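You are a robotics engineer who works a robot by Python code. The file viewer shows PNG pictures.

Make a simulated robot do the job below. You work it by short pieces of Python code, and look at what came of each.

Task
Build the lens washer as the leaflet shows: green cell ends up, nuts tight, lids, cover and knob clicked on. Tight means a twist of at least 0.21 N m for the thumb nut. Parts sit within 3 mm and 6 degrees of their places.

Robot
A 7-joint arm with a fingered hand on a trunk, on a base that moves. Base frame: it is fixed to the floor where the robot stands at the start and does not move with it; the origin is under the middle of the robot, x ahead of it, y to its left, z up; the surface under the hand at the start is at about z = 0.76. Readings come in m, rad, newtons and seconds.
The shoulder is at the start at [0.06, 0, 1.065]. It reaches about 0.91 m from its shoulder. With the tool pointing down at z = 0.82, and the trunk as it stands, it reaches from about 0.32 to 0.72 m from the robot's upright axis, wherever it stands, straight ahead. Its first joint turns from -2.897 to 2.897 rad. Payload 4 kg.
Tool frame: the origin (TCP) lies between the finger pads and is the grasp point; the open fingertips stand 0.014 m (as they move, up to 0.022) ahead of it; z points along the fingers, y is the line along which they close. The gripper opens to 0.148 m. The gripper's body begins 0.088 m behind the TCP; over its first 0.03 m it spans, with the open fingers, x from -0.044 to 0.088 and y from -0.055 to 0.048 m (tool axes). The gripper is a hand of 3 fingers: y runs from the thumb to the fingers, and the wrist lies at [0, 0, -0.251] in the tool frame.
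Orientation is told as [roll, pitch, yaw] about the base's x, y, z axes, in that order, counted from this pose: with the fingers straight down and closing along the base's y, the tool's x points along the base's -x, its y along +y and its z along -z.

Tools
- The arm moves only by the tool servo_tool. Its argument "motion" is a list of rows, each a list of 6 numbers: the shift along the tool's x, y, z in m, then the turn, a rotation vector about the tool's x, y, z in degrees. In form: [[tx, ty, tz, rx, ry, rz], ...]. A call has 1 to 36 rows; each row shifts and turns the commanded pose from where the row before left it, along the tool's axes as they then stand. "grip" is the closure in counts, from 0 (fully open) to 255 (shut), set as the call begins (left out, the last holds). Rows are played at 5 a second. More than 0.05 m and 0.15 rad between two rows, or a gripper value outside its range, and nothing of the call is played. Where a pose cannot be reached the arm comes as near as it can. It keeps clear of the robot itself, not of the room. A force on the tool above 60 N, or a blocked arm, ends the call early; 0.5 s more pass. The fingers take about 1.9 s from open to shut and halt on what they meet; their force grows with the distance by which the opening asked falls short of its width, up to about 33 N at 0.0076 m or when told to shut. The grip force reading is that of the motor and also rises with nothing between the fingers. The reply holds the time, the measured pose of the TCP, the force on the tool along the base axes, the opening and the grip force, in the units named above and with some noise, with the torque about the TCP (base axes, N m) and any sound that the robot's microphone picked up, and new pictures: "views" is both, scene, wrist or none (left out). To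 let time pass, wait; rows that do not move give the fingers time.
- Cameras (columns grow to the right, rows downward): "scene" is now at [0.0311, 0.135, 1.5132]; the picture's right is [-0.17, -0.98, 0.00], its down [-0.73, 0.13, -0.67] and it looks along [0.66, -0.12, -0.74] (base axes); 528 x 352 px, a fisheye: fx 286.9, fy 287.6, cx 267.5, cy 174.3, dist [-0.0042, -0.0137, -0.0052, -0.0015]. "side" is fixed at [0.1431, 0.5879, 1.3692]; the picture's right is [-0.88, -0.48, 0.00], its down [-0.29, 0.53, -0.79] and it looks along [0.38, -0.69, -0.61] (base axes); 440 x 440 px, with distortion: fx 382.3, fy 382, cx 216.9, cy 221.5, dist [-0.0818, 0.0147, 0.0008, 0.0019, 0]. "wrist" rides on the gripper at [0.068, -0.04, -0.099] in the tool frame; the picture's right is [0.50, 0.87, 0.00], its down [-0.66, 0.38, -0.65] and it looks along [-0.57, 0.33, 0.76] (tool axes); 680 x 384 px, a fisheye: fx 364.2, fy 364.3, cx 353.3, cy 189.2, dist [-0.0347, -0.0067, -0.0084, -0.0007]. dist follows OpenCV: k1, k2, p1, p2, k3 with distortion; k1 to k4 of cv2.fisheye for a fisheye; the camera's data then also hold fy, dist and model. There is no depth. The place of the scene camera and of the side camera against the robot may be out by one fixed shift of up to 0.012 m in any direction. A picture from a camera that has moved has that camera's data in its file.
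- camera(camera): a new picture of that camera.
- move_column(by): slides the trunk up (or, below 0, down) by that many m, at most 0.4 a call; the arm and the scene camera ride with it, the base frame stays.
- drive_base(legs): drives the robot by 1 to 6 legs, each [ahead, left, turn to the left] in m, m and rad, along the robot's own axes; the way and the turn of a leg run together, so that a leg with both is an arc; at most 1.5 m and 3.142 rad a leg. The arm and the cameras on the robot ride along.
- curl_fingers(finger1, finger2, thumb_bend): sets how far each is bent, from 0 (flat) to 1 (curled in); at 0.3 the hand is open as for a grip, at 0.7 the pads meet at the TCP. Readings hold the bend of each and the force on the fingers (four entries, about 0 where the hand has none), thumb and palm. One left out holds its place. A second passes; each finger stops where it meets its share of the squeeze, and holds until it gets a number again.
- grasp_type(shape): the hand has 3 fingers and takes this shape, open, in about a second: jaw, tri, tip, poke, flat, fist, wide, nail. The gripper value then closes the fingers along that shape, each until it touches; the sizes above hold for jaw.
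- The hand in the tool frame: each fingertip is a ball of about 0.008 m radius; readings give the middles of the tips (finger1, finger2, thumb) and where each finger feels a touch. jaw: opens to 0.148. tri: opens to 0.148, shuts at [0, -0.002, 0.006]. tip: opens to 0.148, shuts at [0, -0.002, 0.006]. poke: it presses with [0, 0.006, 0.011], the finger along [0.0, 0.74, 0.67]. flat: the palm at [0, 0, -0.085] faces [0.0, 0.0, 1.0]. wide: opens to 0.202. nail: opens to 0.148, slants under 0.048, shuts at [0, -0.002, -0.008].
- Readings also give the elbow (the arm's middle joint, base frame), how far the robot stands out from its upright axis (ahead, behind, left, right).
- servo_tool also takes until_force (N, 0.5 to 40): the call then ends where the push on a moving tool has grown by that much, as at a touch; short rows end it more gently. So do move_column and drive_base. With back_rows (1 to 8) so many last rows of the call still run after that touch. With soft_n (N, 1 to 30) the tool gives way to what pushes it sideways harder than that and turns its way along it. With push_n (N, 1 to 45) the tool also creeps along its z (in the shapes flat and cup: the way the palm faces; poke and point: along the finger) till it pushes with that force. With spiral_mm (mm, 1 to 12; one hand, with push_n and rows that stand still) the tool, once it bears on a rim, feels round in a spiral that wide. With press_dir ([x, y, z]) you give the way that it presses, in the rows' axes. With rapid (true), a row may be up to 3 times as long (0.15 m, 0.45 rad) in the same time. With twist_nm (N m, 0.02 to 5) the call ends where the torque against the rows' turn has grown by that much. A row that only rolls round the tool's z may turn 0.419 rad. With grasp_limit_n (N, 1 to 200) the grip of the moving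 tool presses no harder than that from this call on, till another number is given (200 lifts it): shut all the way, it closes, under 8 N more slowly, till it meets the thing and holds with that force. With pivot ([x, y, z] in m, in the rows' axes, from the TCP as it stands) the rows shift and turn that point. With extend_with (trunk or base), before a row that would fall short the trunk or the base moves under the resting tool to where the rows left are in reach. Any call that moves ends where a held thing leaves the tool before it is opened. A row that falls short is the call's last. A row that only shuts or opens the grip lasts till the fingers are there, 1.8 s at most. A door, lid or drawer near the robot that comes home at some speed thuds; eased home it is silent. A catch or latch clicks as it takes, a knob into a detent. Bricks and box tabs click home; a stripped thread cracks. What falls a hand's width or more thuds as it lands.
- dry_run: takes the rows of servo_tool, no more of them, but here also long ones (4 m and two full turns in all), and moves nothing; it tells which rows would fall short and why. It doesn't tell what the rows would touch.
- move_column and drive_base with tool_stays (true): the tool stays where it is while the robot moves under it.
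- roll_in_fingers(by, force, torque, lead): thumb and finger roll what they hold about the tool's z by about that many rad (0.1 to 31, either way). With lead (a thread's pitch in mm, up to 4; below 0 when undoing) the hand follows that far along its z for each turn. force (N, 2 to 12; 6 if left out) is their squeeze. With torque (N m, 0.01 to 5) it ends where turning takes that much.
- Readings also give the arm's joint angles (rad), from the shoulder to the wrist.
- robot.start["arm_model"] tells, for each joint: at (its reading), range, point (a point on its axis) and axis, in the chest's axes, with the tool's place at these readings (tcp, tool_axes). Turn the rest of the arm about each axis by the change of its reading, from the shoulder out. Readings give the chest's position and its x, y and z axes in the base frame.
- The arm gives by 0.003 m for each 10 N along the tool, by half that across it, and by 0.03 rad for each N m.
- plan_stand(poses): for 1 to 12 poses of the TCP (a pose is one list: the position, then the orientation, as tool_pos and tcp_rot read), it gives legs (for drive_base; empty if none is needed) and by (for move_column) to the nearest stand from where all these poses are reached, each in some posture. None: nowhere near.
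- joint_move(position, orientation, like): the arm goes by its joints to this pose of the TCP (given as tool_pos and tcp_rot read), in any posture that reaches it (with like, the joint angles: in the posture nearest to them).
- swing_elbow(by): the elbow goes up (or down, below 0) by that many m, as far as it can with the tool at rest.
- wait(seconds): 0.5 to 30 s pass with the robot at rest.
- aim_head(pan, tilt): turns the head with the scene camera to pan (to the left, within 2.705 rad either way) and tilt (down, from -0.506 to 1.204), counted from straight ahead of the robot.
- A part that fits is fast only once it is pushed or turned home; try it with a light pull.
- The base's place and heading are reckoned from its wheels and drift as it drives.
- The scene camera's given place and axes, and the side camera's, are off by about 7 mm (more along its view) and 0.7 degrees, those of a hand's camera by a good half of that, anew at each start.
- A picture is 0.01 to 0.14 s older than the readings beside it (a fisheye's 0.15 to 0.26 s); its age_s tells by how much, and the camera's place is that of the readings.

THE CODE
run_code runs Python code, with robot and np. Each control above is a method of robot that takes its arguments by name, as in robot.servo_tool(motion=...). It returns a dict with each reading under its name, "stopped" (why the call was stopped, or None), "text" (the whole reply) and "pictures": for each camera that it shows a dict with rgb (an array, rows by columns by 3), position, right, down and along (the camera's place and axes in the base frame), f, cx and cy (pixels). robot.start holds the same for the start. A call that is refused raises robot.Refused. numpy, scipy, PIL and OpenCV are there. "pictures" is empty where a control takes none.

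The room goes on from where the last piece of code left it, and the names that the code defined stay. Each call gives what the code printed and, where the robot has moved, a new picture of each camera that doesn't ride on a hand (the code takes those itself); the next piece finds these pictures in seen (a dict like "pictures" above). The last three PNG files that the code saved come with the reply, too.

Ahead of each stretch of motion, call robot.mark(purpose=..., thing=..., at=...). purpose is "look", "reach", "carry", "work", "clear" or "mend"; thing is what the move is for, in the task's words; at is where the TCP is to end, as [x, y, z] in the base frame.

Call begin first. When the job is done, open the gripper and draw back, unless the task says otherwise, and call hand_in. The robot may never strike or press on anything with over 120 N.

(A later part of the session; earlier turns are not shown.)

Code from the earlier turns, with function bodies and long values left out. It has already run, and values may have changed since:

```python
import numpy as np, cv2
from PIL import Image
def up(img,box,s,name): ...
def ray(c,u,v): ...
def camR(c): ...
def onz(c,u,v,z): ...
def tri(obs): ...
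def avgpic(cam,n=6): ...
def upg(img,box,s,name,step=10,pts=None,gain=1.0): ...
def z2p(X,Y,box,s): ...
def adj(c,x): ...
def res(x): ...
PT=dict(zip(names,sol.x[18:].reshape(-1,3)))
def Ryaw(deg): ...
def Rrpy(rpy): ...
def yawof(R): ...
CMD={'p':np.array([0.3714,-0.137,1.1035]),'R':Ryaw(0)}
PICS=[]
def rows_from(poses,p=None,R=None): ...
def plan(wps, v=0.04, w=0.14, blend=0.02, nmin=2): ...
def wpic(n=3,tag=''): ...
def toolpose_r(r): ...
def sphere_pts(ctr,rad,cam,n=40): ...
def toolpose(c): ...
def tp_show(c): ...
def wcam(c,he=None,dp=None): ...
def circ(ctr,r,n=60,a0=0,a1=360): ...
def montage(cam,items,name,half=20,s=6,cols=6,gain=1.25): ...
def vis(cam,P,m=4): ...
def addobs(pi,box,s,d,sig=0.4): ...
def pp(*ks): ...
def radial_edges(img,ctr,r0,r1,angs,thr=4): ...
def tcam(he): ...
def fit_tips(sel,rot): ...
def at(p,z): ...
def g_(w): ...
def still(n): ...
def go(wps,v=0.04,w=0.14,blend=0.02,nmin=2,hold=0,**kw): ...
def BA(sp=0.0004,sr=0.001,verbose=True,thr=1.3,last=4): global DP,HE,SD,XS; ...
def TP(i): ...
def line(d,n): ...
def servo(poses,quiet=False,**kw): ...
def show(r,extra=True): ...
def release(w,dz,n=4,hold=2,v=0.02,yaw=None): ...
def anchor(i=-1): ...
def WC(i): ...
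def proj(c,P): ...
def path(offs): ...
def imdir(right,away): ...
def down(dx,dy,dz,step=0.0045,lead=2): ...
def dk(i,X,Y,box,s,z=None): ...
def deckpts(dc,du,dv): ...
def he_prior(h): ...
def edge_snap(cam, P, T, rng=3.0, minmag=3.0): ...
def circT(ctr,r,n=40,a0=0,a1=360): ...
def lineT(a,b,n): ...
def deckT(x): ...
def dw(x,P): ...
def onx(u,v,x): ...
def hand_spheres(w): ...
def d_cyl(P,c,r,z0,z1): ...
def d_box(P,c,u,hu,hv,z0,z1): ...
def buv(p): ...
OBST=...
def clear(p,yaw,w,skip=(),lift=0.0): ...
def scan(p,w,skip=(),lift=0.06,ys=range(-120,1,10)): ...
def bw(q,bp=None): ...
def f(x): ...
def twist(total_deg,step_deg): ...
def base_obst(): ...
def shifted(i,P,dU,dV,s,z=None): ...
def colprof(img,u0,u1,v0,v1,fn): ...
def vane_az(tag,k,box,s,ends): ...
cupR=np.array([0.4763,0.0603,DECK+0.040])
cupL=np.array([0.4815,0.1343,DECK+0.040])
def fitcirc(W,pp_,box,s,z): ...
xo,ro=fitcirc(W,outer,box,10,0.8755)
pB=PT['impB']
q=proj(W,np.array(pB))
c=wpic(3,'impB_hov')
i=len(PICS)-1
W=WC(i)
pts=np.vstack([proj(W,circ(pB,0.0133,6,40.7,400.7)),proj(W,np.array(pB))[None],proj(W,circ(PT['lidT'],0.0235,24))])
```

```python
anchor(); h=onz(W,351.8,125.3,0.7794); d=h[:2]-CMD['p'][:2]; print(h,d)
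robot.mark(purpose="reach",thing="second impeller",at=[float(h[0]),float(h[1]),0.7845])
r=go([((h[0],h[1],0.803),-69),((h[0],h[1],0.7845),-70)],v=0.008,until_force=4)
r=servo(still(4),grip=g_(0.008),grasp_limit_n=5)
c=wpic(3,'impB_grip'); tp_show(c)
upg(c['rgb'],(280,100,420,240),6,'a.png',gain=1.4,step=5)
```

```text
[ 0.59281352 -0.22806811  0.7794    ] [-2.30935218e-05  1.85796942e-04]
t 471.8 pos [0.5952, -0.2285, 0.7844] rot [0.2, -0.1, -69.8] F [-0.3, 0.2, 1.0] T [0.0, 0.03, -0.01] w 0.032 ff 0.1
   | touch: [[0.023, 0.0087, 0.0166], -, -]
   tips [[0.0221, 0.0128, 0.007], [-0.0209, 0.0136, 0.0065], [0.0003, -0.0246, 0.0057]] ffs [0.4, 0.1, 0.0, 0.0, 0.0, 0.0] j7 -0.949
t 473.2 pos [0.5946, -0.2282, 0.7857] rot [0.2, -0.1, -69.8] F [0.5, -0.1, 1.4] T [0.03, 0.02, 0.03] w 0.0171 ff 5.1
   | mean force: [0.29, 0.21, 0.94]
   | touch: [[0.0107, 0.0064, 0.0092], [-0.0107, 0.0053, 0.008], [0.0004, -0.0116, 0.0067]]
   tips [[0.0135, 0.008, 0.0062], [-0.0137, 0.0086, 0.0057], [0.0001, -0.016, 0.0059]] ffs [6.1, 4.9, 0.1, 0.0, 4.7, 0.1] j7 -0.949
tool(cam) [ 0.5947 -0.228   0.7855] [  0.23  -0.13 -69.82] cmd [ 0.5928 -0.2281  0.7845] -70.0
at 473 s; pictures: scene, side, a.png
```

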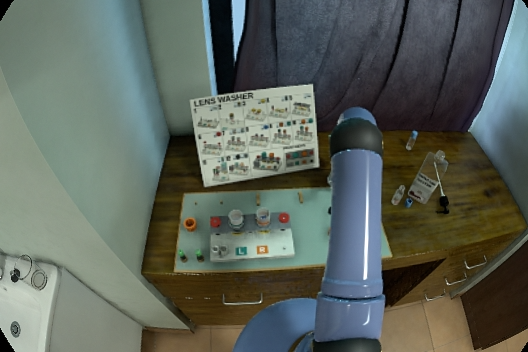

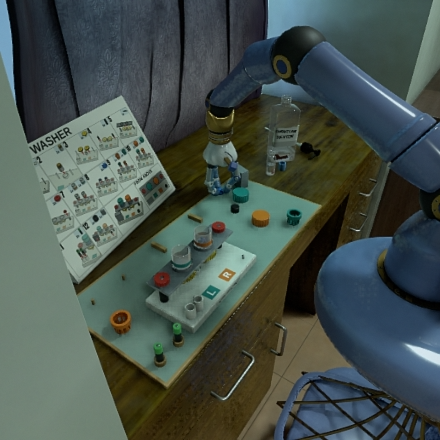

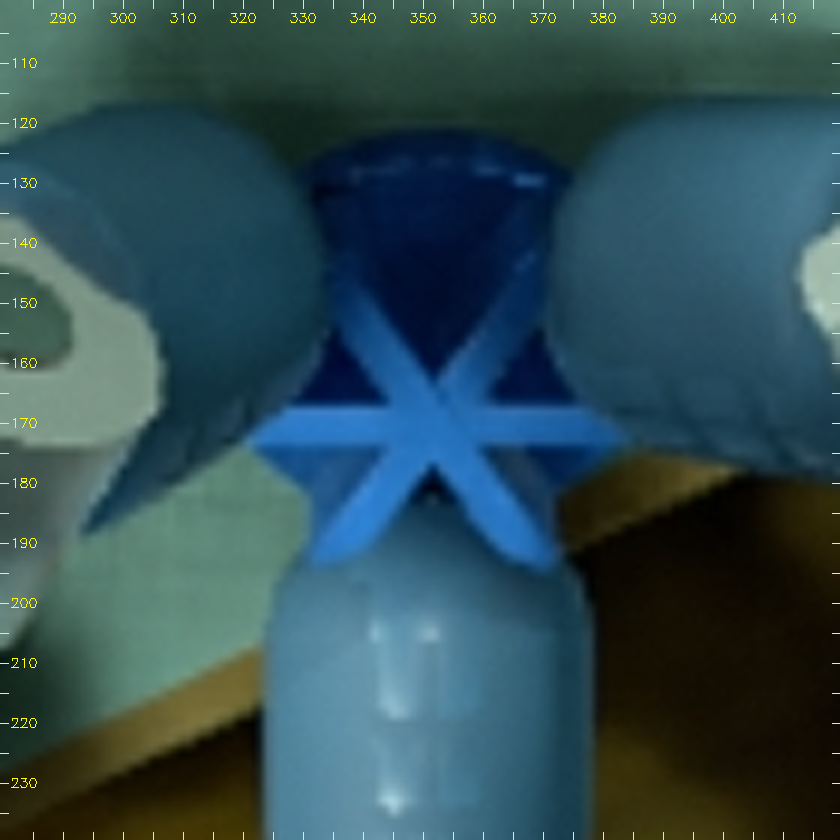

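```python
OBST.pop('impB',None)
CMD['p']=np.array([0.5945,-0.2282,0.785])
robot.mark(purpose="carry",thing="second impeller into the teal cup",at=[float(cupL[0]),float(cupL[1]),0.890])
r=go([(at(CMD['p'],0.875),-70),((0.56,-0.12,0.918),-72),(at(cupL,0.918),-80),(at(cupL,0.899),-80)],hold=3,blend=0.03)
c=wpic(4,'impB_hovcup'); tp_show(c); i=len(PICS)-1; W=WC(i)
pts=np.vstack([proj(W,circ(cupL,0.0191,60)),proj(W,circ(at(cupL,0.8415),0.0225,60))])
upg(c['rgb'],(280,50,420,210),6,'a.png',gain=1.3,pts=pts,step=5)
s=avgpic('side',3)
upg(s['rgb'],(140,210,230,300),9,'b.png',gain=1.3)
```

```text
t 476.9 pos [0.4817, 0.1322, 0.8988] rot [-0.2, 0.2, -80.0] F [0.5, -0.3, 0.1] T [0.02, 0.0, 0.0] w 0.0171 ff 4.5
   | mean force: [0.17, 0.23, -0.06]
   | touch: [[0.0109, 0.0049, 0.0076], [-0.0113, 0.0046, 0.0073], [-0.0002, -0.0121, 0.0071]]
   tips [[0.0144, 0.0086, 0.0054], [-0.0135, 0.007, 0.0056], [0.0001, -0.016, 0.0059]] ffs [4.2, 5.0, 0.0, 0.1, 5.9, 0.1] j7 -0.052
tool(cam) [0.4822 0.1338 0.8995] [ -0.16   0.13 -79.99] cmd [0.4815 0.1343 0.899 ] -80.0
at 477 s; pictures: scene, side, a.png, b.png
```

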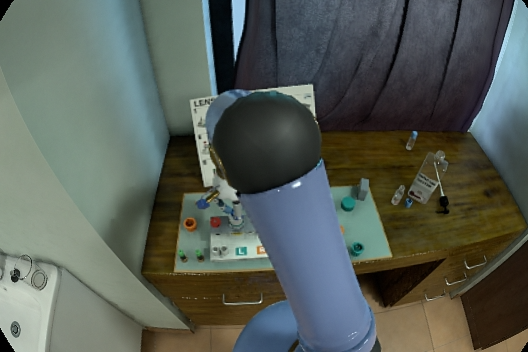

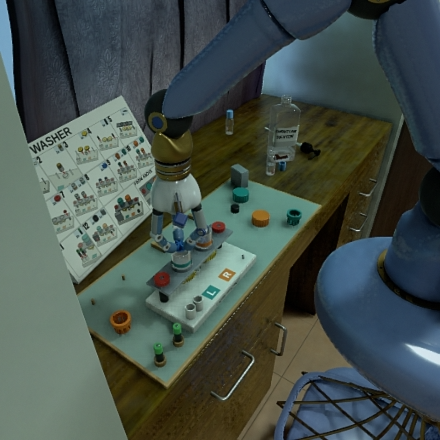

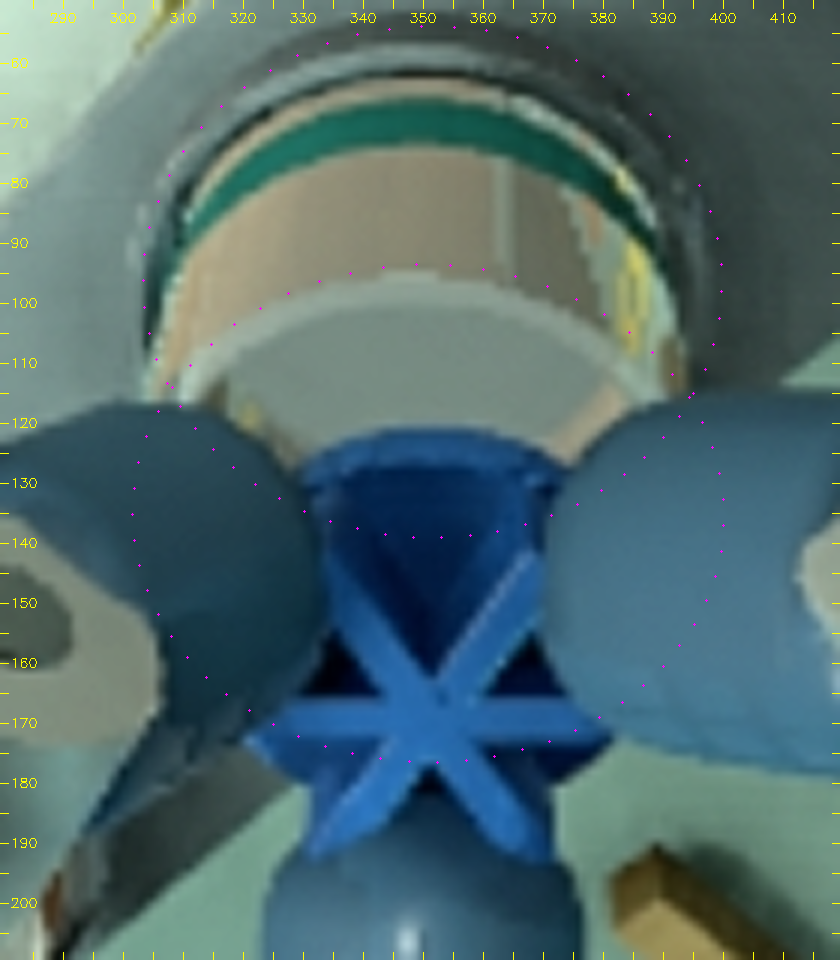

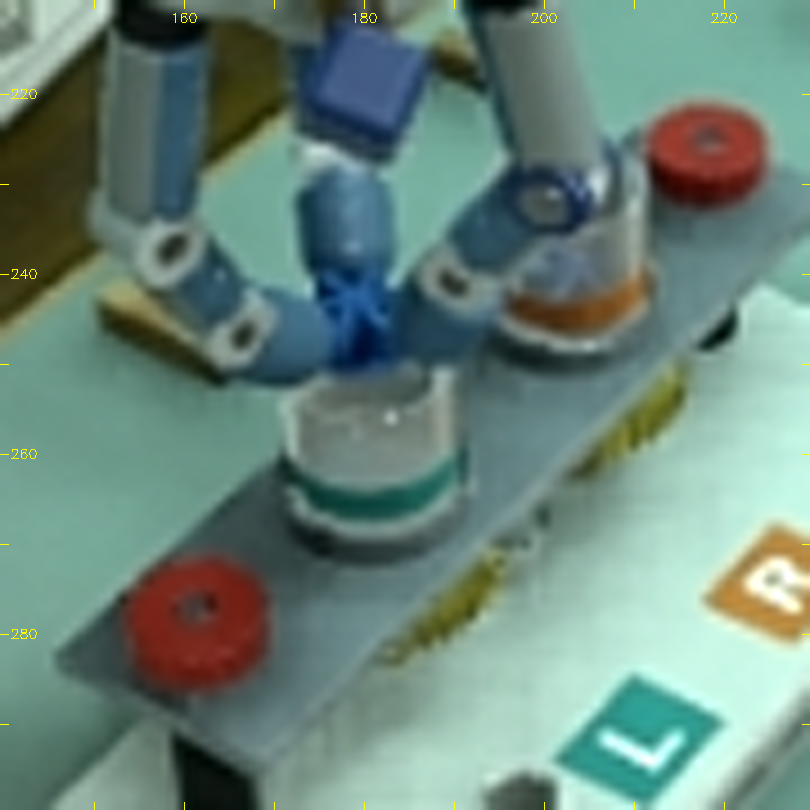

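```python
anchor(); d=imdir(-0.0002,-0.0005)
r=servo(down(d[0],d[1],-0.0092,step=0.003,lead=1)+[(CMD['p']+np.array([d[0],d[1],-0.0092]),CMD['R'].copy())],until_force=2.5)
c=wpic(2,'impB_low'); tp_show(c)
upg(c['rgb'],(280,70,420,210),6,'b.png',gain=1.3,step=5)
print(r['text'])
```

```text
t 478.3 pos [0.4814, 0.1333, 0.8907] rot [-0.2, 0.2, -80.0] F [0.5, -0.1, 1.9] T [0.04, -0.01, 0.03] w 0.0171 ff 5.3
   | touch: [[0.0122, 0.0061, 0.0089], [-0.0116, 0.0049, 0.0075], [0.0008, -0.0131, 0.0074]]
   tips [[0.0148, 0.0082, 0.0062], [-0.0135, 0.007, 0.0056], [-0.0005, -0.0141, 0.0049]] ffs [6.1, 5.1, 0.1, 0.0, 7.1, 0.1] j7 -0.075
tool(cam) [0.4812 0.1351 0.8908] [ -0.16   0.09 -79.95] cmd [0.4817 0.134  0.8903] -80.0
clock: 478.3
tool_pos: [0.4814, 0.1333, 0.8907]
tcp_rot: [-0.003, 0.004, -1.397]
force: [0.5, -0.1, 1.9]
torque: [0.04, -0.01, 0.03]
gripper_width: 0.0171
finger_force: 5.3
shape: tip
bend: [0.66, 0.66, 0.65]
finger forces: [6.1, 5.1, 0.1, 0.0, 7.1, 0.1]
fingertips: [[0.0148, 0.0082, 0.0062], [-0.0135, 0.007, 0.0056], [-0.0005, -0.0141, 0.0049]]
touch: [[0.0122, 0.0061, 0.0089], [-0.0116, 0.0049, 0.0075], [0.0008, -0.0131, 0.0074]]
joint angles: [-0.593, 0.513, -0.36, 1.878, 0.248, 0.796, -0.075]
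elbow: [0.2309, 0.0978, 1.3427]
joints allow a turn about the tool's z of: [3.665, -4.014]
trunk travel left (down, up): [-0.502, 0.088]
robot x, y, heading: [-0.0007, 0.0018, -0.002]
stands out: [0.531, 0.285, 0.325, 0.261]
chest position: [-0.0006, -0.0001, 1.0669]
chest axes: [[1.0, 0.0, 0.0], [0.0, 1.0, 0.0], [0.0, 0.0, 1.0]]
head pan, tilt: [-0.175, 0.834]
at 478 s; pictures: scene, side, b.png
```

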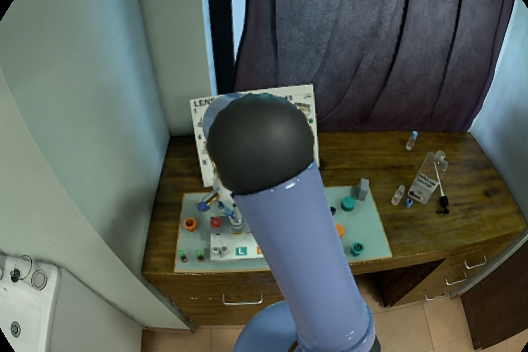

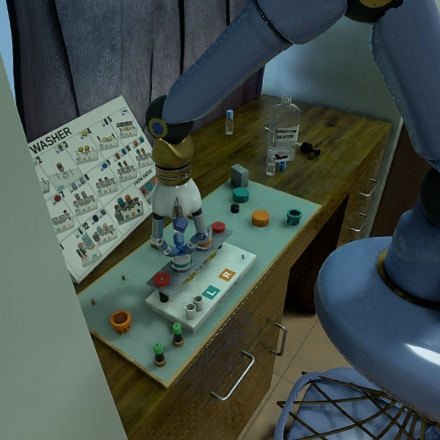

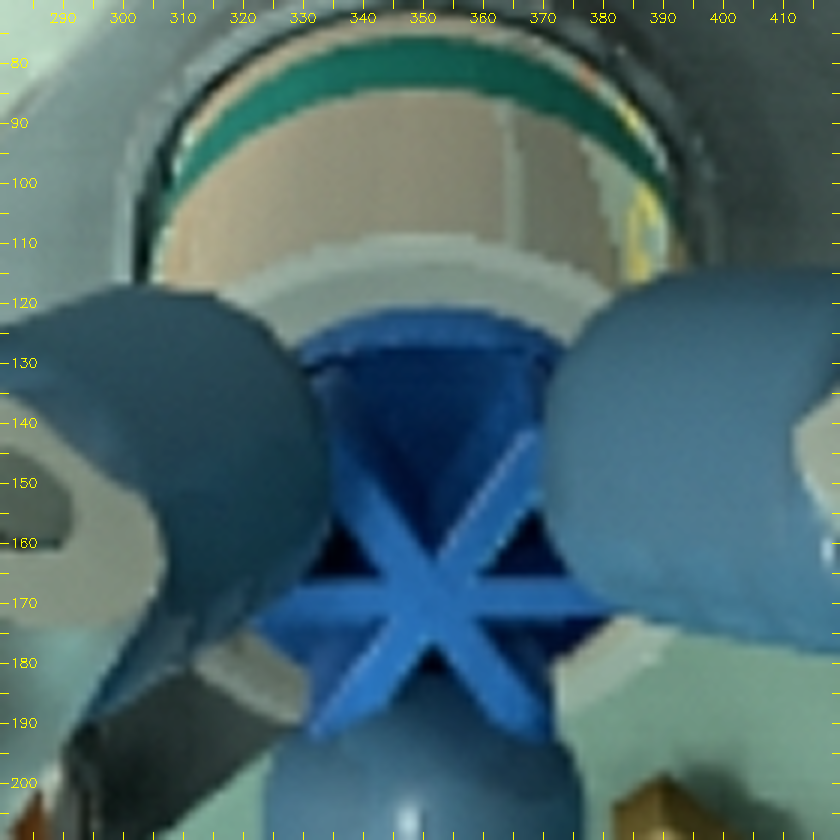

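```python
robot.mark(purpose="clear",thing="impeller in the teal cup",at=[float(CMD['p'][0]),float(CMD['p'][1]),float(CMD['p'][2]+0.04)])
r=servo(path([(0,0,z) for z in (0,0,0,0.001,0.006,0.018,0.032,0.04,0.04,0.04)]),grip=g_(0.038))
c=wpic(8,'impB_in'); tp_show(c); W=WC(-1)
upg(c['rgb'],(300,55,396,146),10,'a.png',gain=1.5,step=5)
s=avgpic('side',3)
upg(s['rgb'],(140,210,230,300),9,'b.png',gain=1.3)
Image.fromarray(c['rgb'].astype(np.uint8)).save('c.png')
```

```text
t 481.4 pos [0.4819, 0.1337, 0.9294] rot [-0.2, 0.2, -80.0] F [1.7, 0.0, 0.0] T [-0.01, -0.01, 0.02] w 0.0387 ff 0.0
   | mean force: [0.16, 0.13, -0.2]
   tips [[0.0243, 0.0134, 0.0062], [-0.0234, 0.0138, 0.0063], [0.0003, -0.0273, 0.0065]] ffs [0.0, 0.0, 0.1, 0.0, 0.0, 0.0] j7 -0.042
tool(cam) [0.4803 0.1344 0.9297] [ -0.13   0.19 -79.96] cmd [0.4817 0.134  0.9303] -80.0
at 481 s; pictures: scene, side, a.png, b.png, c.png
```

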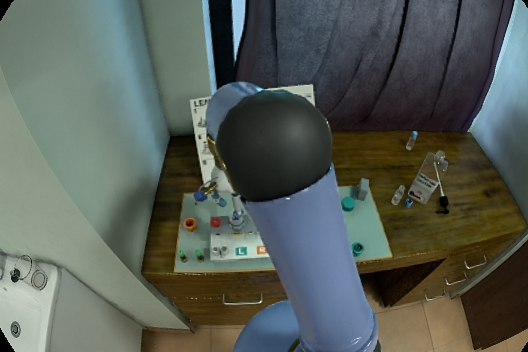

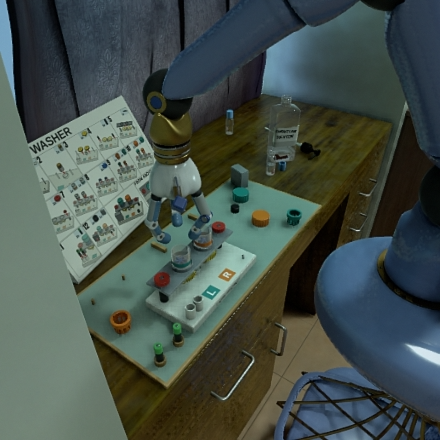

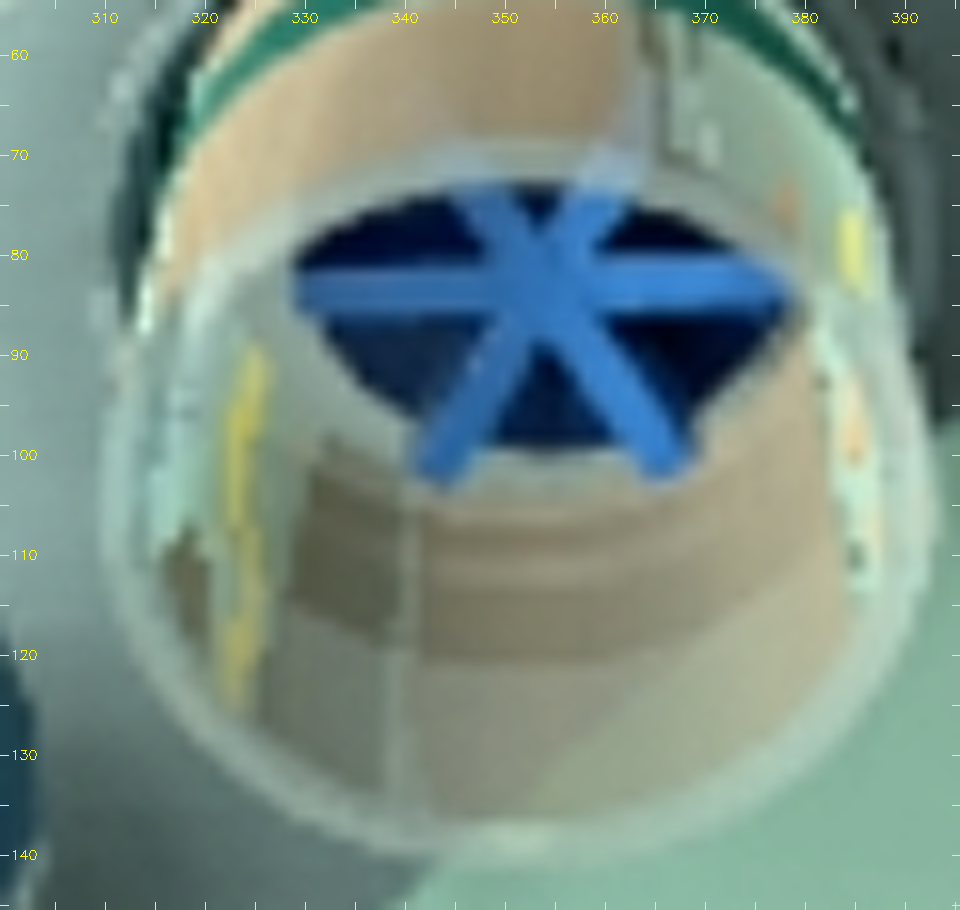

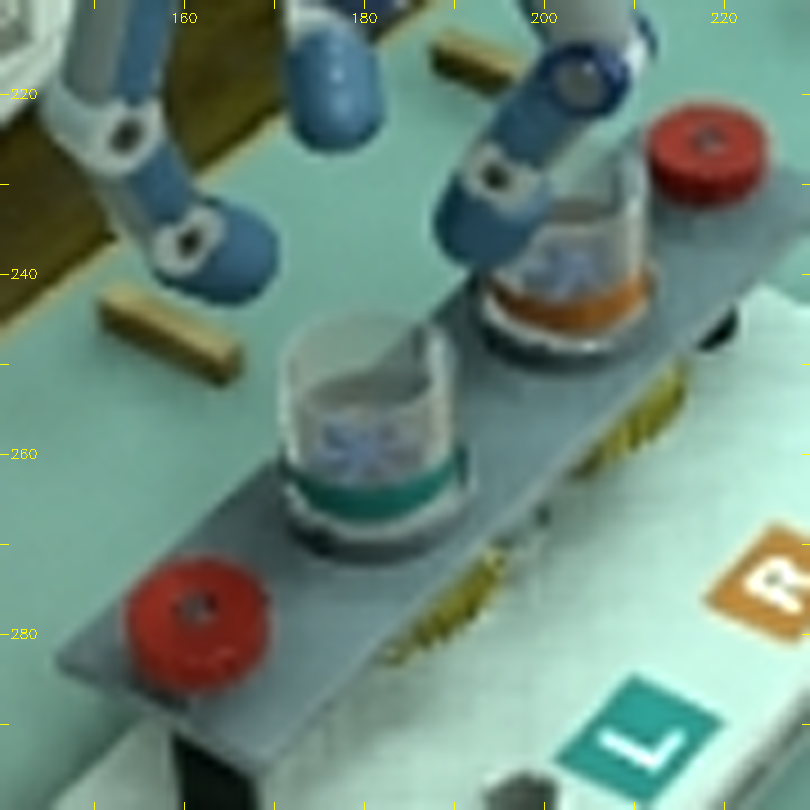

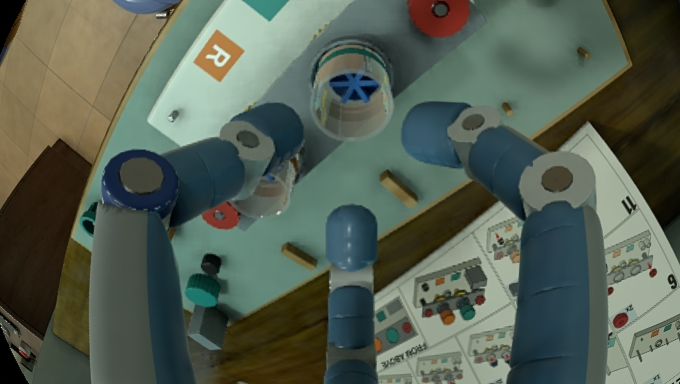

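```python
box=(300,55,396,146)
xo2,_=fitcirc(W,[(98,520),(125,640),(200,755),(330,835),(510,865),(690,830),(830,735),(905,630),(938,510),(520,137),(400,150),(640,152)],box,10,0.8755); print(xo2,_)
h=onz(W,*z2p(538,287,box,10),0.849); print('impB offset',np.round((h[:2]-xo2[:2])*1e3,2))
scan(at(PT['baskO'],0.801),0.056,skip=('baskO',)); print()
scan(at(PT['baskT'],0.801),0.056,skip=('baskT',)); print()
scan(at(cupR,0.886),0.056,skip=('cupO',)); print()
scan(at(cupL,0.886),0.056,skip=('cupT',)); print()
for k in ('lidO','lidT'): scan(at(PT[k],0.789),0.064,skip=(k,)); print()
print([ (j,p['tag']) for j,p in enumerate(PICS)])
```

```text
[0.48074122 0.13320951 0.01922849] [-0.18 -0.02  0.36  0.19 -0.19 -0.21 -0.22  0.03  0.37 -0.09 -0.09  0.05]
impB offset [0.84 0.78]
-120: 5.7 deck; -110: 13.5 deck; -100: 22.9 deck; -90: 29.7 base; -80: 35.9 base; -70: 33.9 deck; -60: 25.2 deck; -50: 17.2 nutL2; -40: 9.5 nutL2; -30: 5.2 nutL2; -20: 4.2 deck; -10: 2.8 deck; 0: 5.7 deck

-120: 14.0 lidO; -110: 15.1 lidO; -100: 18.0 lidO; -90: 22.3 lidO; -80: 27.7 lidO; -70: 33.6 lidO; -60: 38.7 lidO; -50: 32.4 lidO; -40: 26.5 lidO; -30: 21.4 lidO; -20: 17.3 lidO; -10: 14.7 lidO; 0: 14.0 lidO

-120: 21.4 nutR2; -110: 22.2 nutR2; -100: 20.6 cupT; -90: 15.4 cupT; -80: 11.5 cupT; -70: 9.2 cupT; -60: 8.9 cupT; -50: 10.6 cupT; -40: 14.1 cupT; -30: 18.9 cupT; -20: 22.1 nutR2; -10: 21.4 nutR2; 0: 21.4 nutR2

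-120: 8.4 cupO; -110: 10.4 cupO; -100: 14.1 cupO; -90: 19.1 cupO; -80: 22.5 nutL2; -70: 21.6 nutL2; -60: 21.5 nutL2; -50: 22.2 nutL2; -40: 19.1 cupO; -30: 14.1 cupO; -20: 10.4 cupO; -10: 8.4 cupO; 0: 8.4 cupO

-120: 32.1 knob; -110: 33.2 baskT; -100: 25.4 baskT; -90: 18.4 baskT; -80: 12.6 baskT; -70: 8.9 baskT; -60: 7.7 baskT; -50: 9.4 baskT; -40: 13.6 baskT; -30: 17.6 knob; -20: 20.8 knob; -10: 25.9 knob; 0: 32.1 knob

-120: 1.9 cover; -110: -6.0 cover; -100: -12.6 cover; -90: -11.1 cover; -80: -3.5 cover; -70: 5.5 cover; -60: 0.8 knob; -50: -1.7 knob; -40: -0.7 knob; -30: 3.2 knob; -20: 9.0 knob; -10: 10.3 cover; 0: 1.9 cover

[(0, 'start'), (1, 'motor_hi'), (2, 'motor_lo'), (3, 'motor_at'), (4, 'motor_grip'), (5, 'motor_hover'), (6, 'motor_low'), (7, 'motor_in'), (8, 'motor_in2'), (9, 'gearB_hover'), (10, 'gearB_at'), (11, 'gearB_grip'), (12, 'gearB_hov2'), (13, 'gearB_in'), (14, 'gearA_hover'), (15, 'gearA_hov2'), (16, 'gearA_in'), (17, 'spA_hover'), (18, 'spA_hov2'), (19, 'spA_in'), (20, 'spB_hover'), (21, 'spB_hov2'), (22, 'spB_in'), (23, 'deck_hover'), (24, 'deck_grip'), (25, 'deck_open'), (26, 'deck_grip2'), (27, 'deck_hov2'), (28, 'deck_in'), (29, 'nutL_hover'), (30, 'nutL_hov2'), (31, 'nutL_on'), (32, 'nutL_roll'), (33, 'nutL_roll2'), (34, 'nutR_hover'), (35, 'nutR_hov2'), (36, 'nutR_on'), (37, 'nutR_roll'), (38, 'nutR_roll2'), (39, 'nutR_re'), (40, 'nutR_tw'), (41, 'cupT_hover'), (42, 'cupT_hov2'), (43, 'cupT_in'), (44, 'cupT_in2'), (45, 'cupO_hover'), (46, 'cupO_hov2'), (47, 'cupO_in'), (48, 'cupO_in2'), (49, 'cups'), (50, 'cupO_in3'), (51, 'impA_hover'), (52, 'impA_grip'), (53, 'impA_hov2'), (54, 'impA_hov3'), (55, 'impA_low'), (56, 'impA_in'), (57, 'impA_in2'), (58, 'impB_hov'), (59, 'impB_grip'), (60, 'impB_hovcup'), (61, 'impB_low'), (62, 'impB_in')]
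at 481 s; pictures: none, as the robot has not moved
```

```python
cupL=np.array([0.4810,0.1336,0.8755]); cupR=np.array([0.4756,0.0593,0.8755])
CMD['p']=np.array([0.4812,0.134,0.9298])
pb=PT['baskO']
robot.mark(purpose="reach",thing="orange basket",at=[float(pb[0]),float(pb[1]),0.801])
r=go([(at(pb,0.905),-75),(at(pb,0.832),-75)],hold=3,grip=g_(0.056),blend=0.04)
c=wpic(4,'baskO_hov'); tp_show(c); W=WC(-1)
pts=np.vstack([proj(W,circ(pb,0.0193,60))])
upg(c['rgb'],(290,50,410,180),7,'a.png',gain=1.4,pts=pts,step=5)
Image.fromarray(c['rgb'].astype(np.uint8)).save('c.png')
```

```text
t 483.7 pos [0.5251, 0.2763, 0.8333] rot [-0.1, -0.1, -74.9] F [0.1, 0.6, 0.8] T [0.01, 0.01, 0.0] w 0.0551 ff 0.1
   | mean force: [0.3, -0.42, 0.03]
   tips [[0.0307, 0.0174, 0.0064], [-0.031, 0.0184, 0.0058], [0.0001, -0.0362, 0.0063]] ffs [0.0, 0.1, 0.0, 0.0, 0.0, 0.0] j7 0.093
tool(cam) [0.5248 0.278  0.8327] [  0.13  -0.11 -74.91] cmd [0.5255 0.2771 0.832 ] -75.0
at 484 s; pictures: scene, side, a.png, c.png
```

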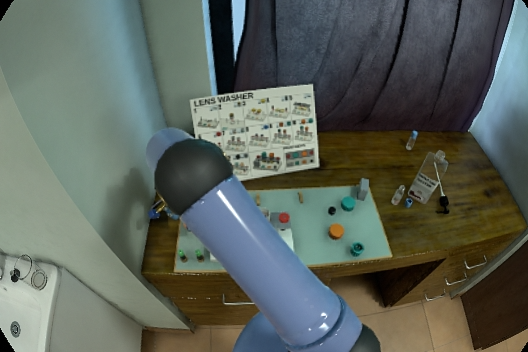

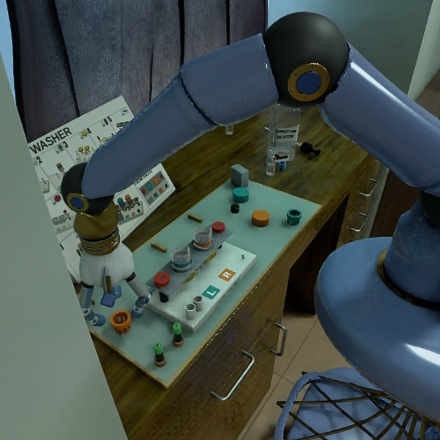

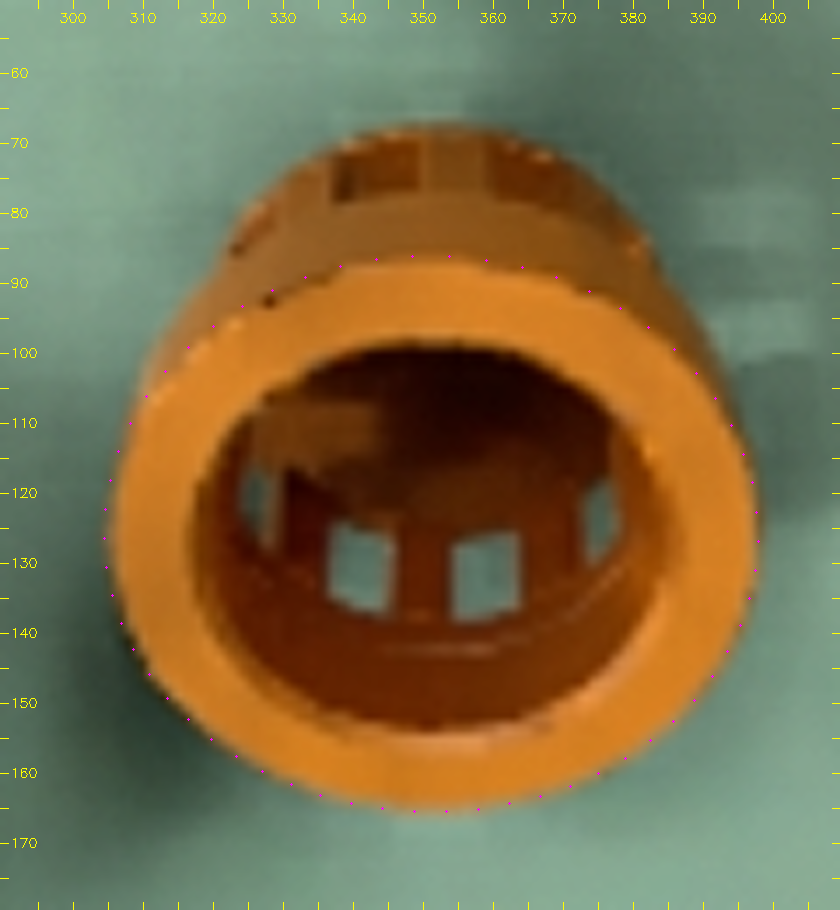

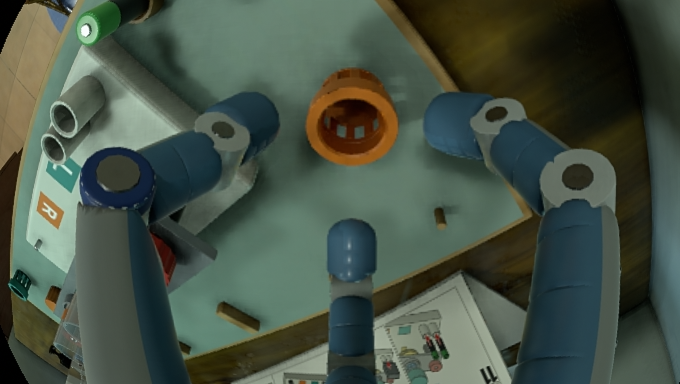

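```python
CMD['p']=np.array([0.525,0.2775,0.8329])
r=go([(at(pb,0.82),-75),(at(pb,0.8005),-75)],v=0.012,until_force=4)
r=servo(still(3),grip=g_(0.024),grasp_limit_n=7)
c=wpic(2,'baskO_grip'); tp_show(c)
upg(c['rgb'],(270,90,430,250),5,'b.png',gain=1.3,step=5)
assert r['gripper_width']>0.028 and r['finger_force']>4
OBST.pop('baskO',None)
robot.mark(purpose="carry",thing="orange basket into the orange cup",at=[float(cupR[0]),float(cupR[1]),0.886])
r=go([(at(pb,0.90),-75),((0.515,0.2,0.93),-80),(at(cupR,0.93),-88),(at(cupR,0.914),-88)],hold=3,blend=0.03)
c=wpic(4,'baskO_hovcup'); tp_show(c); W=WC(-1)
pts=np.vstack([proj(W,circ(cupR,0.0191,60)),proj(W,circ(at(cupR,0.8415),0.0225,60))])
upg(c['rgb'],(270,40,430,240),5,'a.png',gain=1.3,pts=pts,step=5)
s=avgpic('side',3)
upg(s['rgb'],(160,180,250,270),9,'c.png',gain=1.3)
```

```text
t 485.5 pos [0.5266, 0.2768, 0.7988] rot [-0.1, -0.1, -74.9] F [0.5, -0.4, -0.1] T [0.02, 0.01, -0.03] w 0.0551 ff 0.0
   tips [[0.0307, 0.0174, 0.0064], [-0.031, 0.0184, 0.0058], [0.0001, -0.0362, 0.0063]] ffs [0.1, 0.0, 0.1, 0.0, 0.0, 0.1] j7 0.086
t 486.7 pos [0.5268, 0.2767, 0.7991] rot [-0.1, -0.1, -74.9] F [0.4, -1.2, 0.3] T [-0.01, 0.0, -0.01] w 0.0348 ff 7.1
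   | mean force: [-0.1, -0.17, 0.02]
   | touch: [[0.0157, 0.0098, 0.0055], [-0.0172, 0.0079, 0.0044], [0.0009, -0.0186, 0.0063]]
   tips [[0.0218, 0.0122, 0.0049], [-0.0211, 0.0121, 0.0051], [0.0001, -0.024, 0.0056]] ffs [5.8, 6.0, 0.0, 0.1, 5.4, 0.1] j7 0.086
tool(cam) [0.5268 0.2787 0.8004] [ 2.000e-02 -1.000e-01 -7.489e+01] cmd [0.5255 0.2771 0.8005] -75.0
t 489.6 pos [0.4764, 0.0589, 0.9136] rot [0.1, 0.1, -87.9] F [-0.7, 0.2, 0.3] T [-0.02, -0.04, 0.01] w 0.0348 ff 6.8
   | mean force: [0.25, -0.01, 0.15]
   | touch: [[0.0163, 0.0091, 0.0047], [-0.0164, 0.0071, 0.0057], [0.0006, -0.019, 0.0058]]
   tips [[0.0218, 0.0122, 0.0049], [-0.0211, 0.0121, 0.0051], [0.0001, -0.024, 0.0056]] ffs [5.6, 5.5, 0.0, 0.1, 5.6, 0.0] j7 -0.105
tool(cam) [0.4764 0.0595 0.9151] [ 6.000e-02  2.000e-02 -8.801e+01] cmd [0.4756 0.0593 0.914 ] -88.0
at 490 s; pictures: scene, side, b.png, a.png, c.png
```

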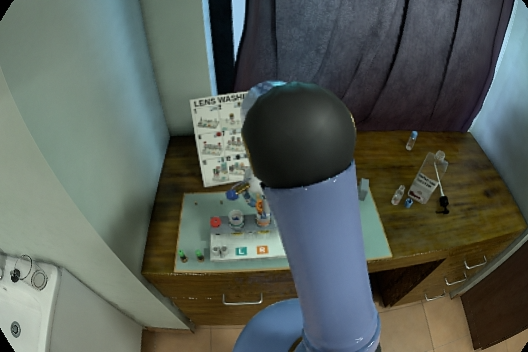

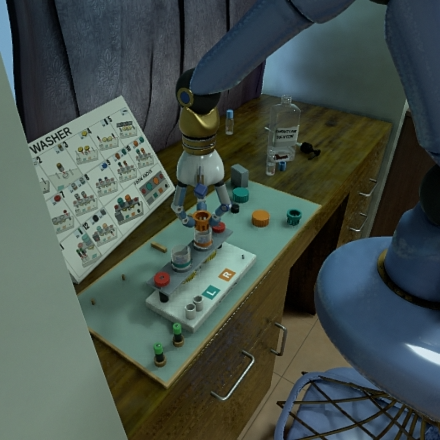

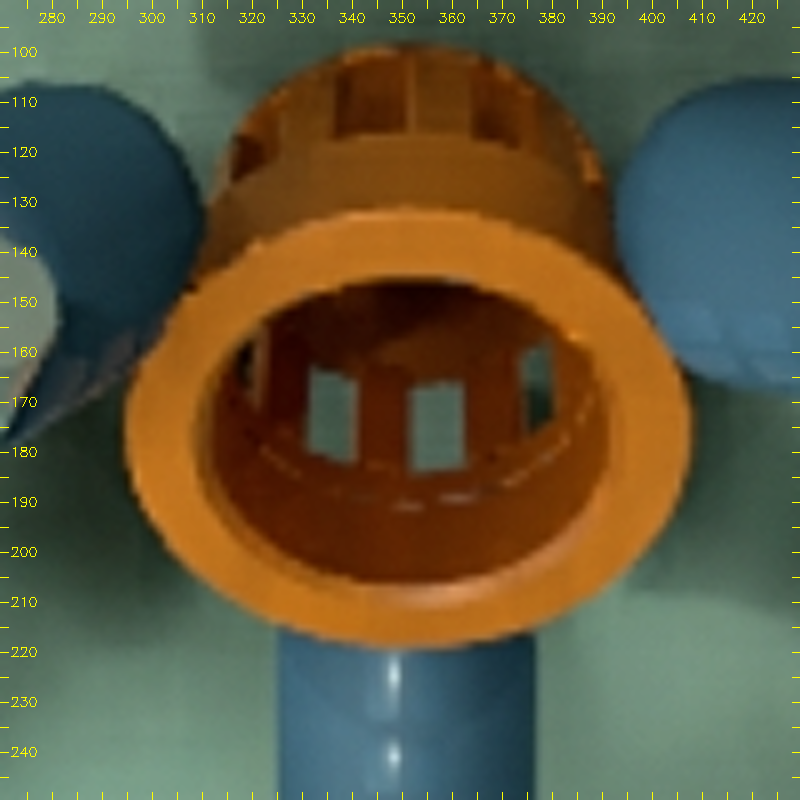

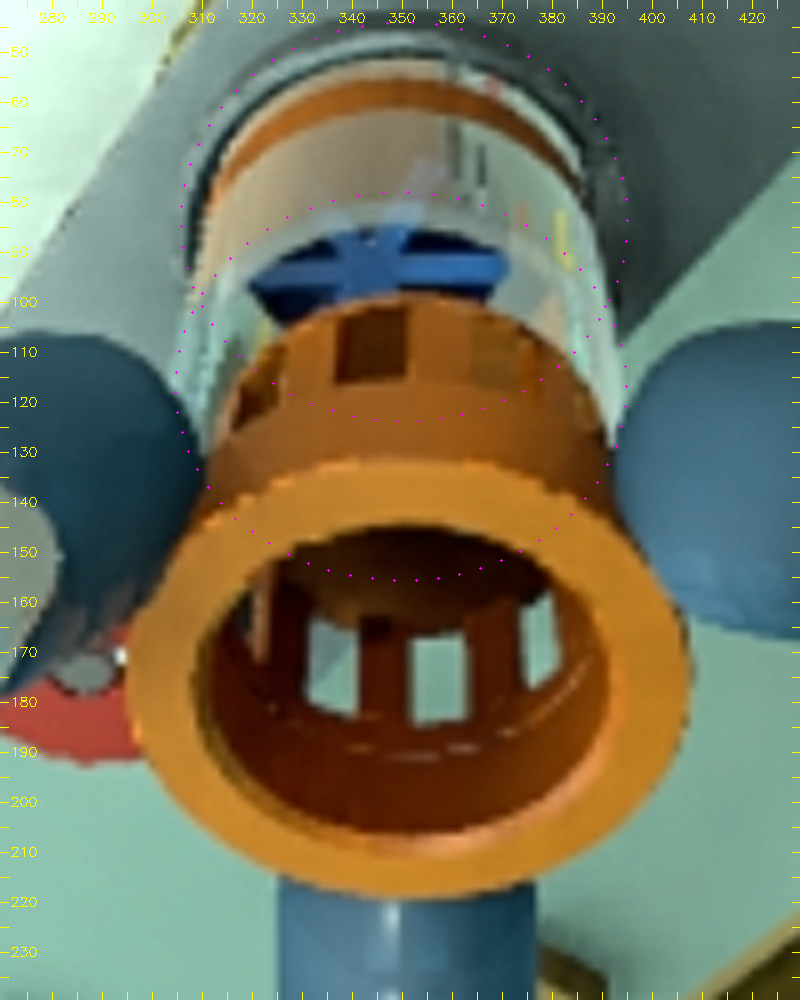

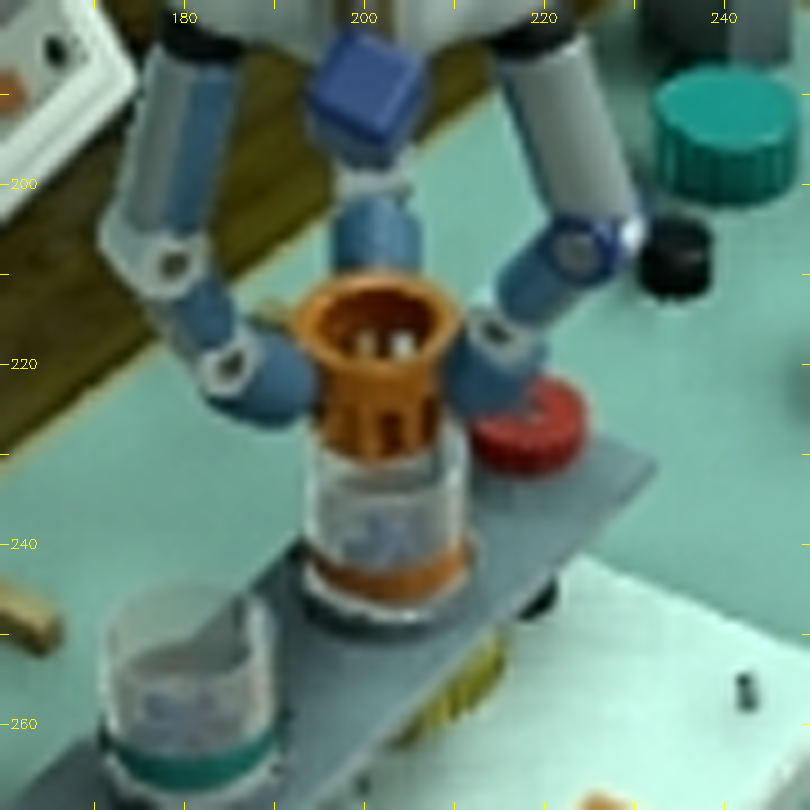

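```python
box=(270,40,430,240); tp=TP(-1)[0]
fl=[(124,668),(150,770),(250,860),(405,897),(560,860),(660,770),(692,665),(650,560),(540,483),(405,457),(270,487),(165,562)]
for dz in (-0.003,-0.002,-0.001,0,0.001):
    x,res=fitcirc(W,fl,box,5,tp[2]+dz); print(dz,np.round((x[:2]-tp[:2])*1e3,2),round(x[2]*1e3,2),np.abs(res).max())
bt=[(405,293),(330,306),(255,352),(480,307),(560,355)]
for dz in (-0.033,-0.031):
    x,res=fitcirc(W,bt,box,5,tp[2]+dz); print('bottom',dz,np.round((x[:2]-tp[:2])*1e3,2),round(x[2]*1e3,2),np.abs(res).max())
cp=shifted(-1,cupR,-0.5,2.5,1); print('cup',np.round((cp[:2]-tp[:2])*1e3,2))
upg(c['rgb'],(295,65,405,140),9,'a.png',gain=1.2,pts=proj(W,circ(cp,0.0191,60)),step=5)
```

```text
-0.003 [ 1.4  -2.14] 19.6 0.24
-0.002 [ 0.97 -1.44] 19.4 0.24
-0.001 [ 0.54 -0.74] 19.2 0.23
0 [ 0.12 -0.04] 19.0 0.23
0.001 [-0.31  0.66] 18.8 0.23
bottom -0.033 [ 1.43 -2.67] 16.49 0.09
bottom -0.031 [ 0.78 -1.6 ] 16.23 0.09
cup [-0.29 -1.31]
at 490 s; pictures: a.png
```

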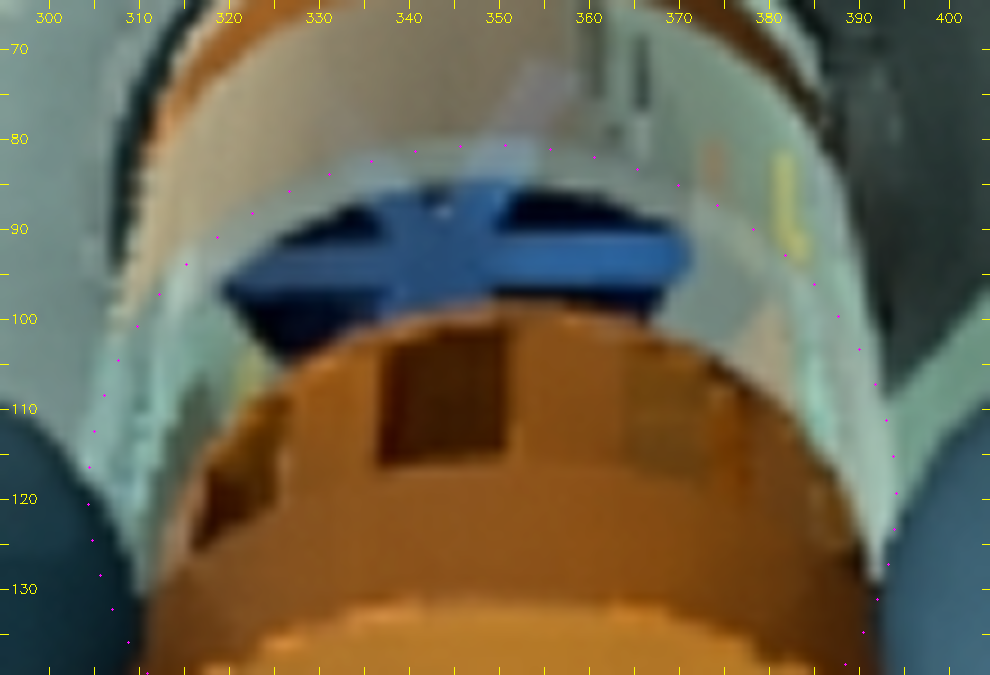

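```python
CMD['p']=np.array([0.4764,0.0593,0.9145])
r=servo(down(-0.0004,-0.0011,-0.033,step=0.0045,lead=1),until_force=3.5)
c=wpic(3,'baskO_low'); tp_show(c)
upg(c['rgb'],(270,60,430,240),5,'a.png',gain=1.3,step=5)
s=avgpic('side',3)
upg(s['rgb'],(160,190,250,280),9,'c.png',gain=1.3)
```

```text
t 492.1 pos [0.4763, 0.0582, 0.8856] rot [0.1, 0.1, -87.9] F [0.1, 0.5, 1.7] T [-0.01, -0.01, 0.03] w 0.0351 ff 7.0
   | touch: [[0.0164, 0.0086, 0.0043], [-0.0164, 0.009, 0.0054], [0.001, -0.0191, 0.0049]]
   | stopped in row 9: the force on the tool changed by as much as was asked; the commanded pose now lies on the row's line, as far along as the tool got
   tips [[0.0218, 0.0122, 0.0049], [-0.0211, 0.0121, 0.0051], [0.0003, -0.0239, 0.0046]] ffs [5.5, 5.2, 0.0, 0.0, 5.5, 0.0] j7 -0.131
tool(cam) [0.4762 0.0585 0.8871] [ 9.000e-02  4.000e-02 -8.803e+01] cmd [0.476  0.0582 0.8856] -88.0
at 492 s; pictures: scene, side, a.png, c.png
```

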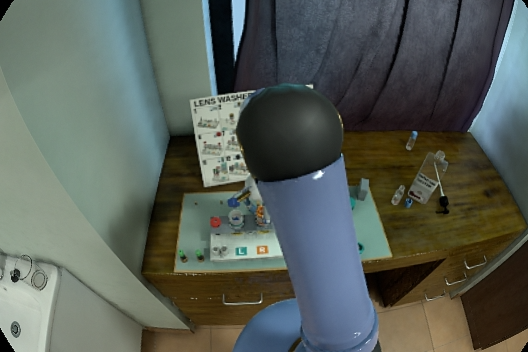

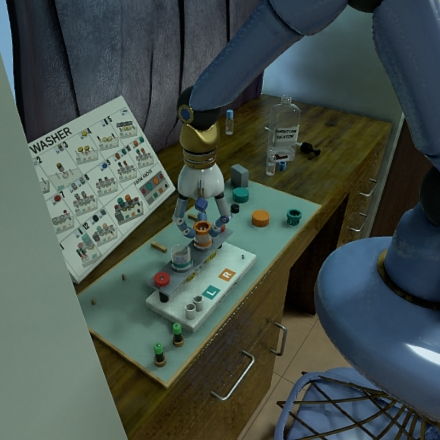

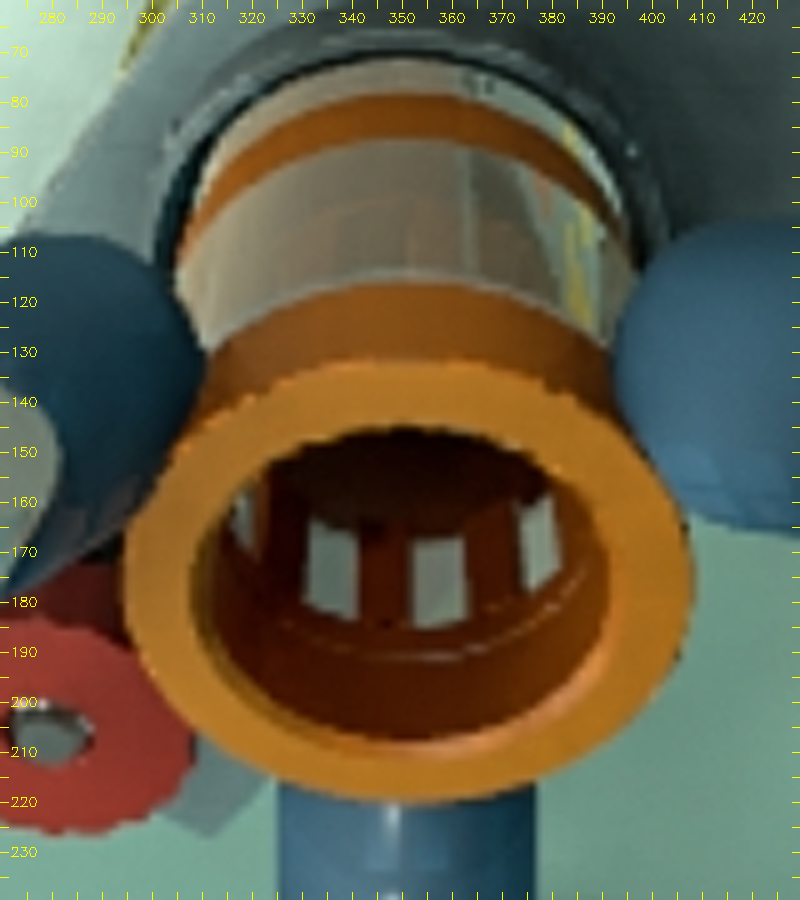

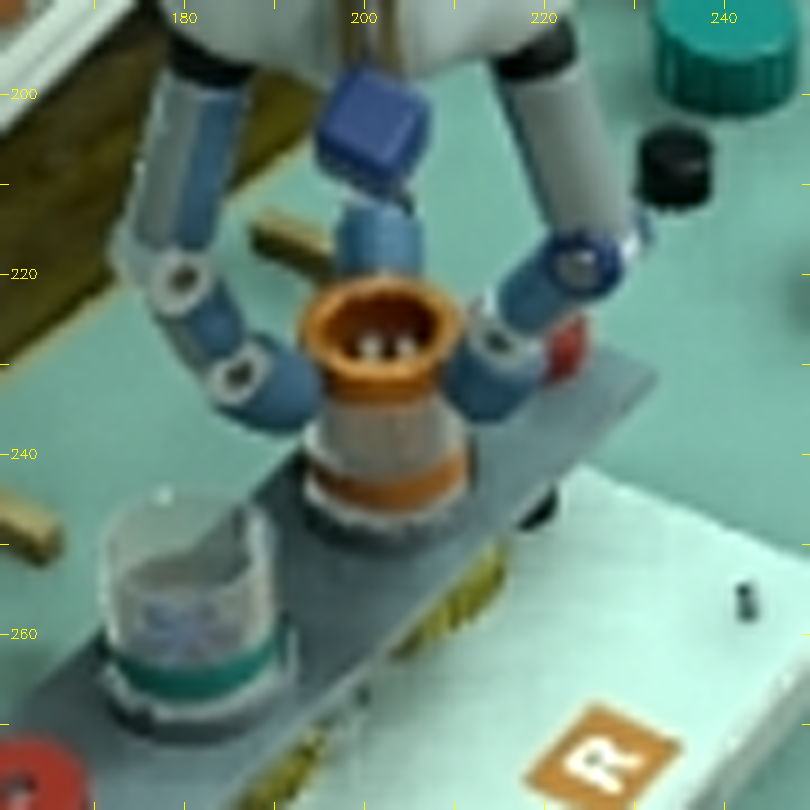

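```python
robot.mark(purpose="clear",thing="orange basket",at=[float(CMD['p'][0]),float(CMD['p'][1]),float(CMD['p'][2]+0.04)])
r=servo(path([(0,0,z) for z in (0,0,0,0.005,0.018,0.032,0.04,0.04,0.04)]),grip=g_(0.056))
c=wpic(4,'baskO_in'); tp_show(c); W=WC(-1)
pts=np.vstack([proj(W,circ(at(cupR,0.8855),0.019,60)),proj(W,circ(at(cupR,0.8755),0.019,30))])
upg(c['rgb'],(290,30,410,175),6,'a.png',gain=1.3,step=5,pts=pts)
s=avgpic('side',3)
upg(s['rgb'],(160,190,250,280),9,'b.png',gain=1.3)
```

```text
t 495.0 pos [0.4763, 0.0575, 0.9256] rot [0.1, 0.1, -87.9] F [0.2, 0.7, 0.7] T [-0.01, 0.02, -0.05] w 0.0566 ff 0.1
   | mean force: [-0.06, -0.22, -0.16]
   tips [[0.0307, 0.0174, 0.0064], [-0.0304, 0.0178, 0.0051], [0.0, -0.0349, 0.0047]] ffs [0.0, 0.1, 0.0, 0.0, 0.0, 0.0] j7 -0.089
tool(cam) [0.4752 0.0583 0.9247] [  0.12   0.   -88.07] cmd [0.476  0.0582 0.9256] -88.0
at 495 s; pictures: scene, side, a.png, b.png
```

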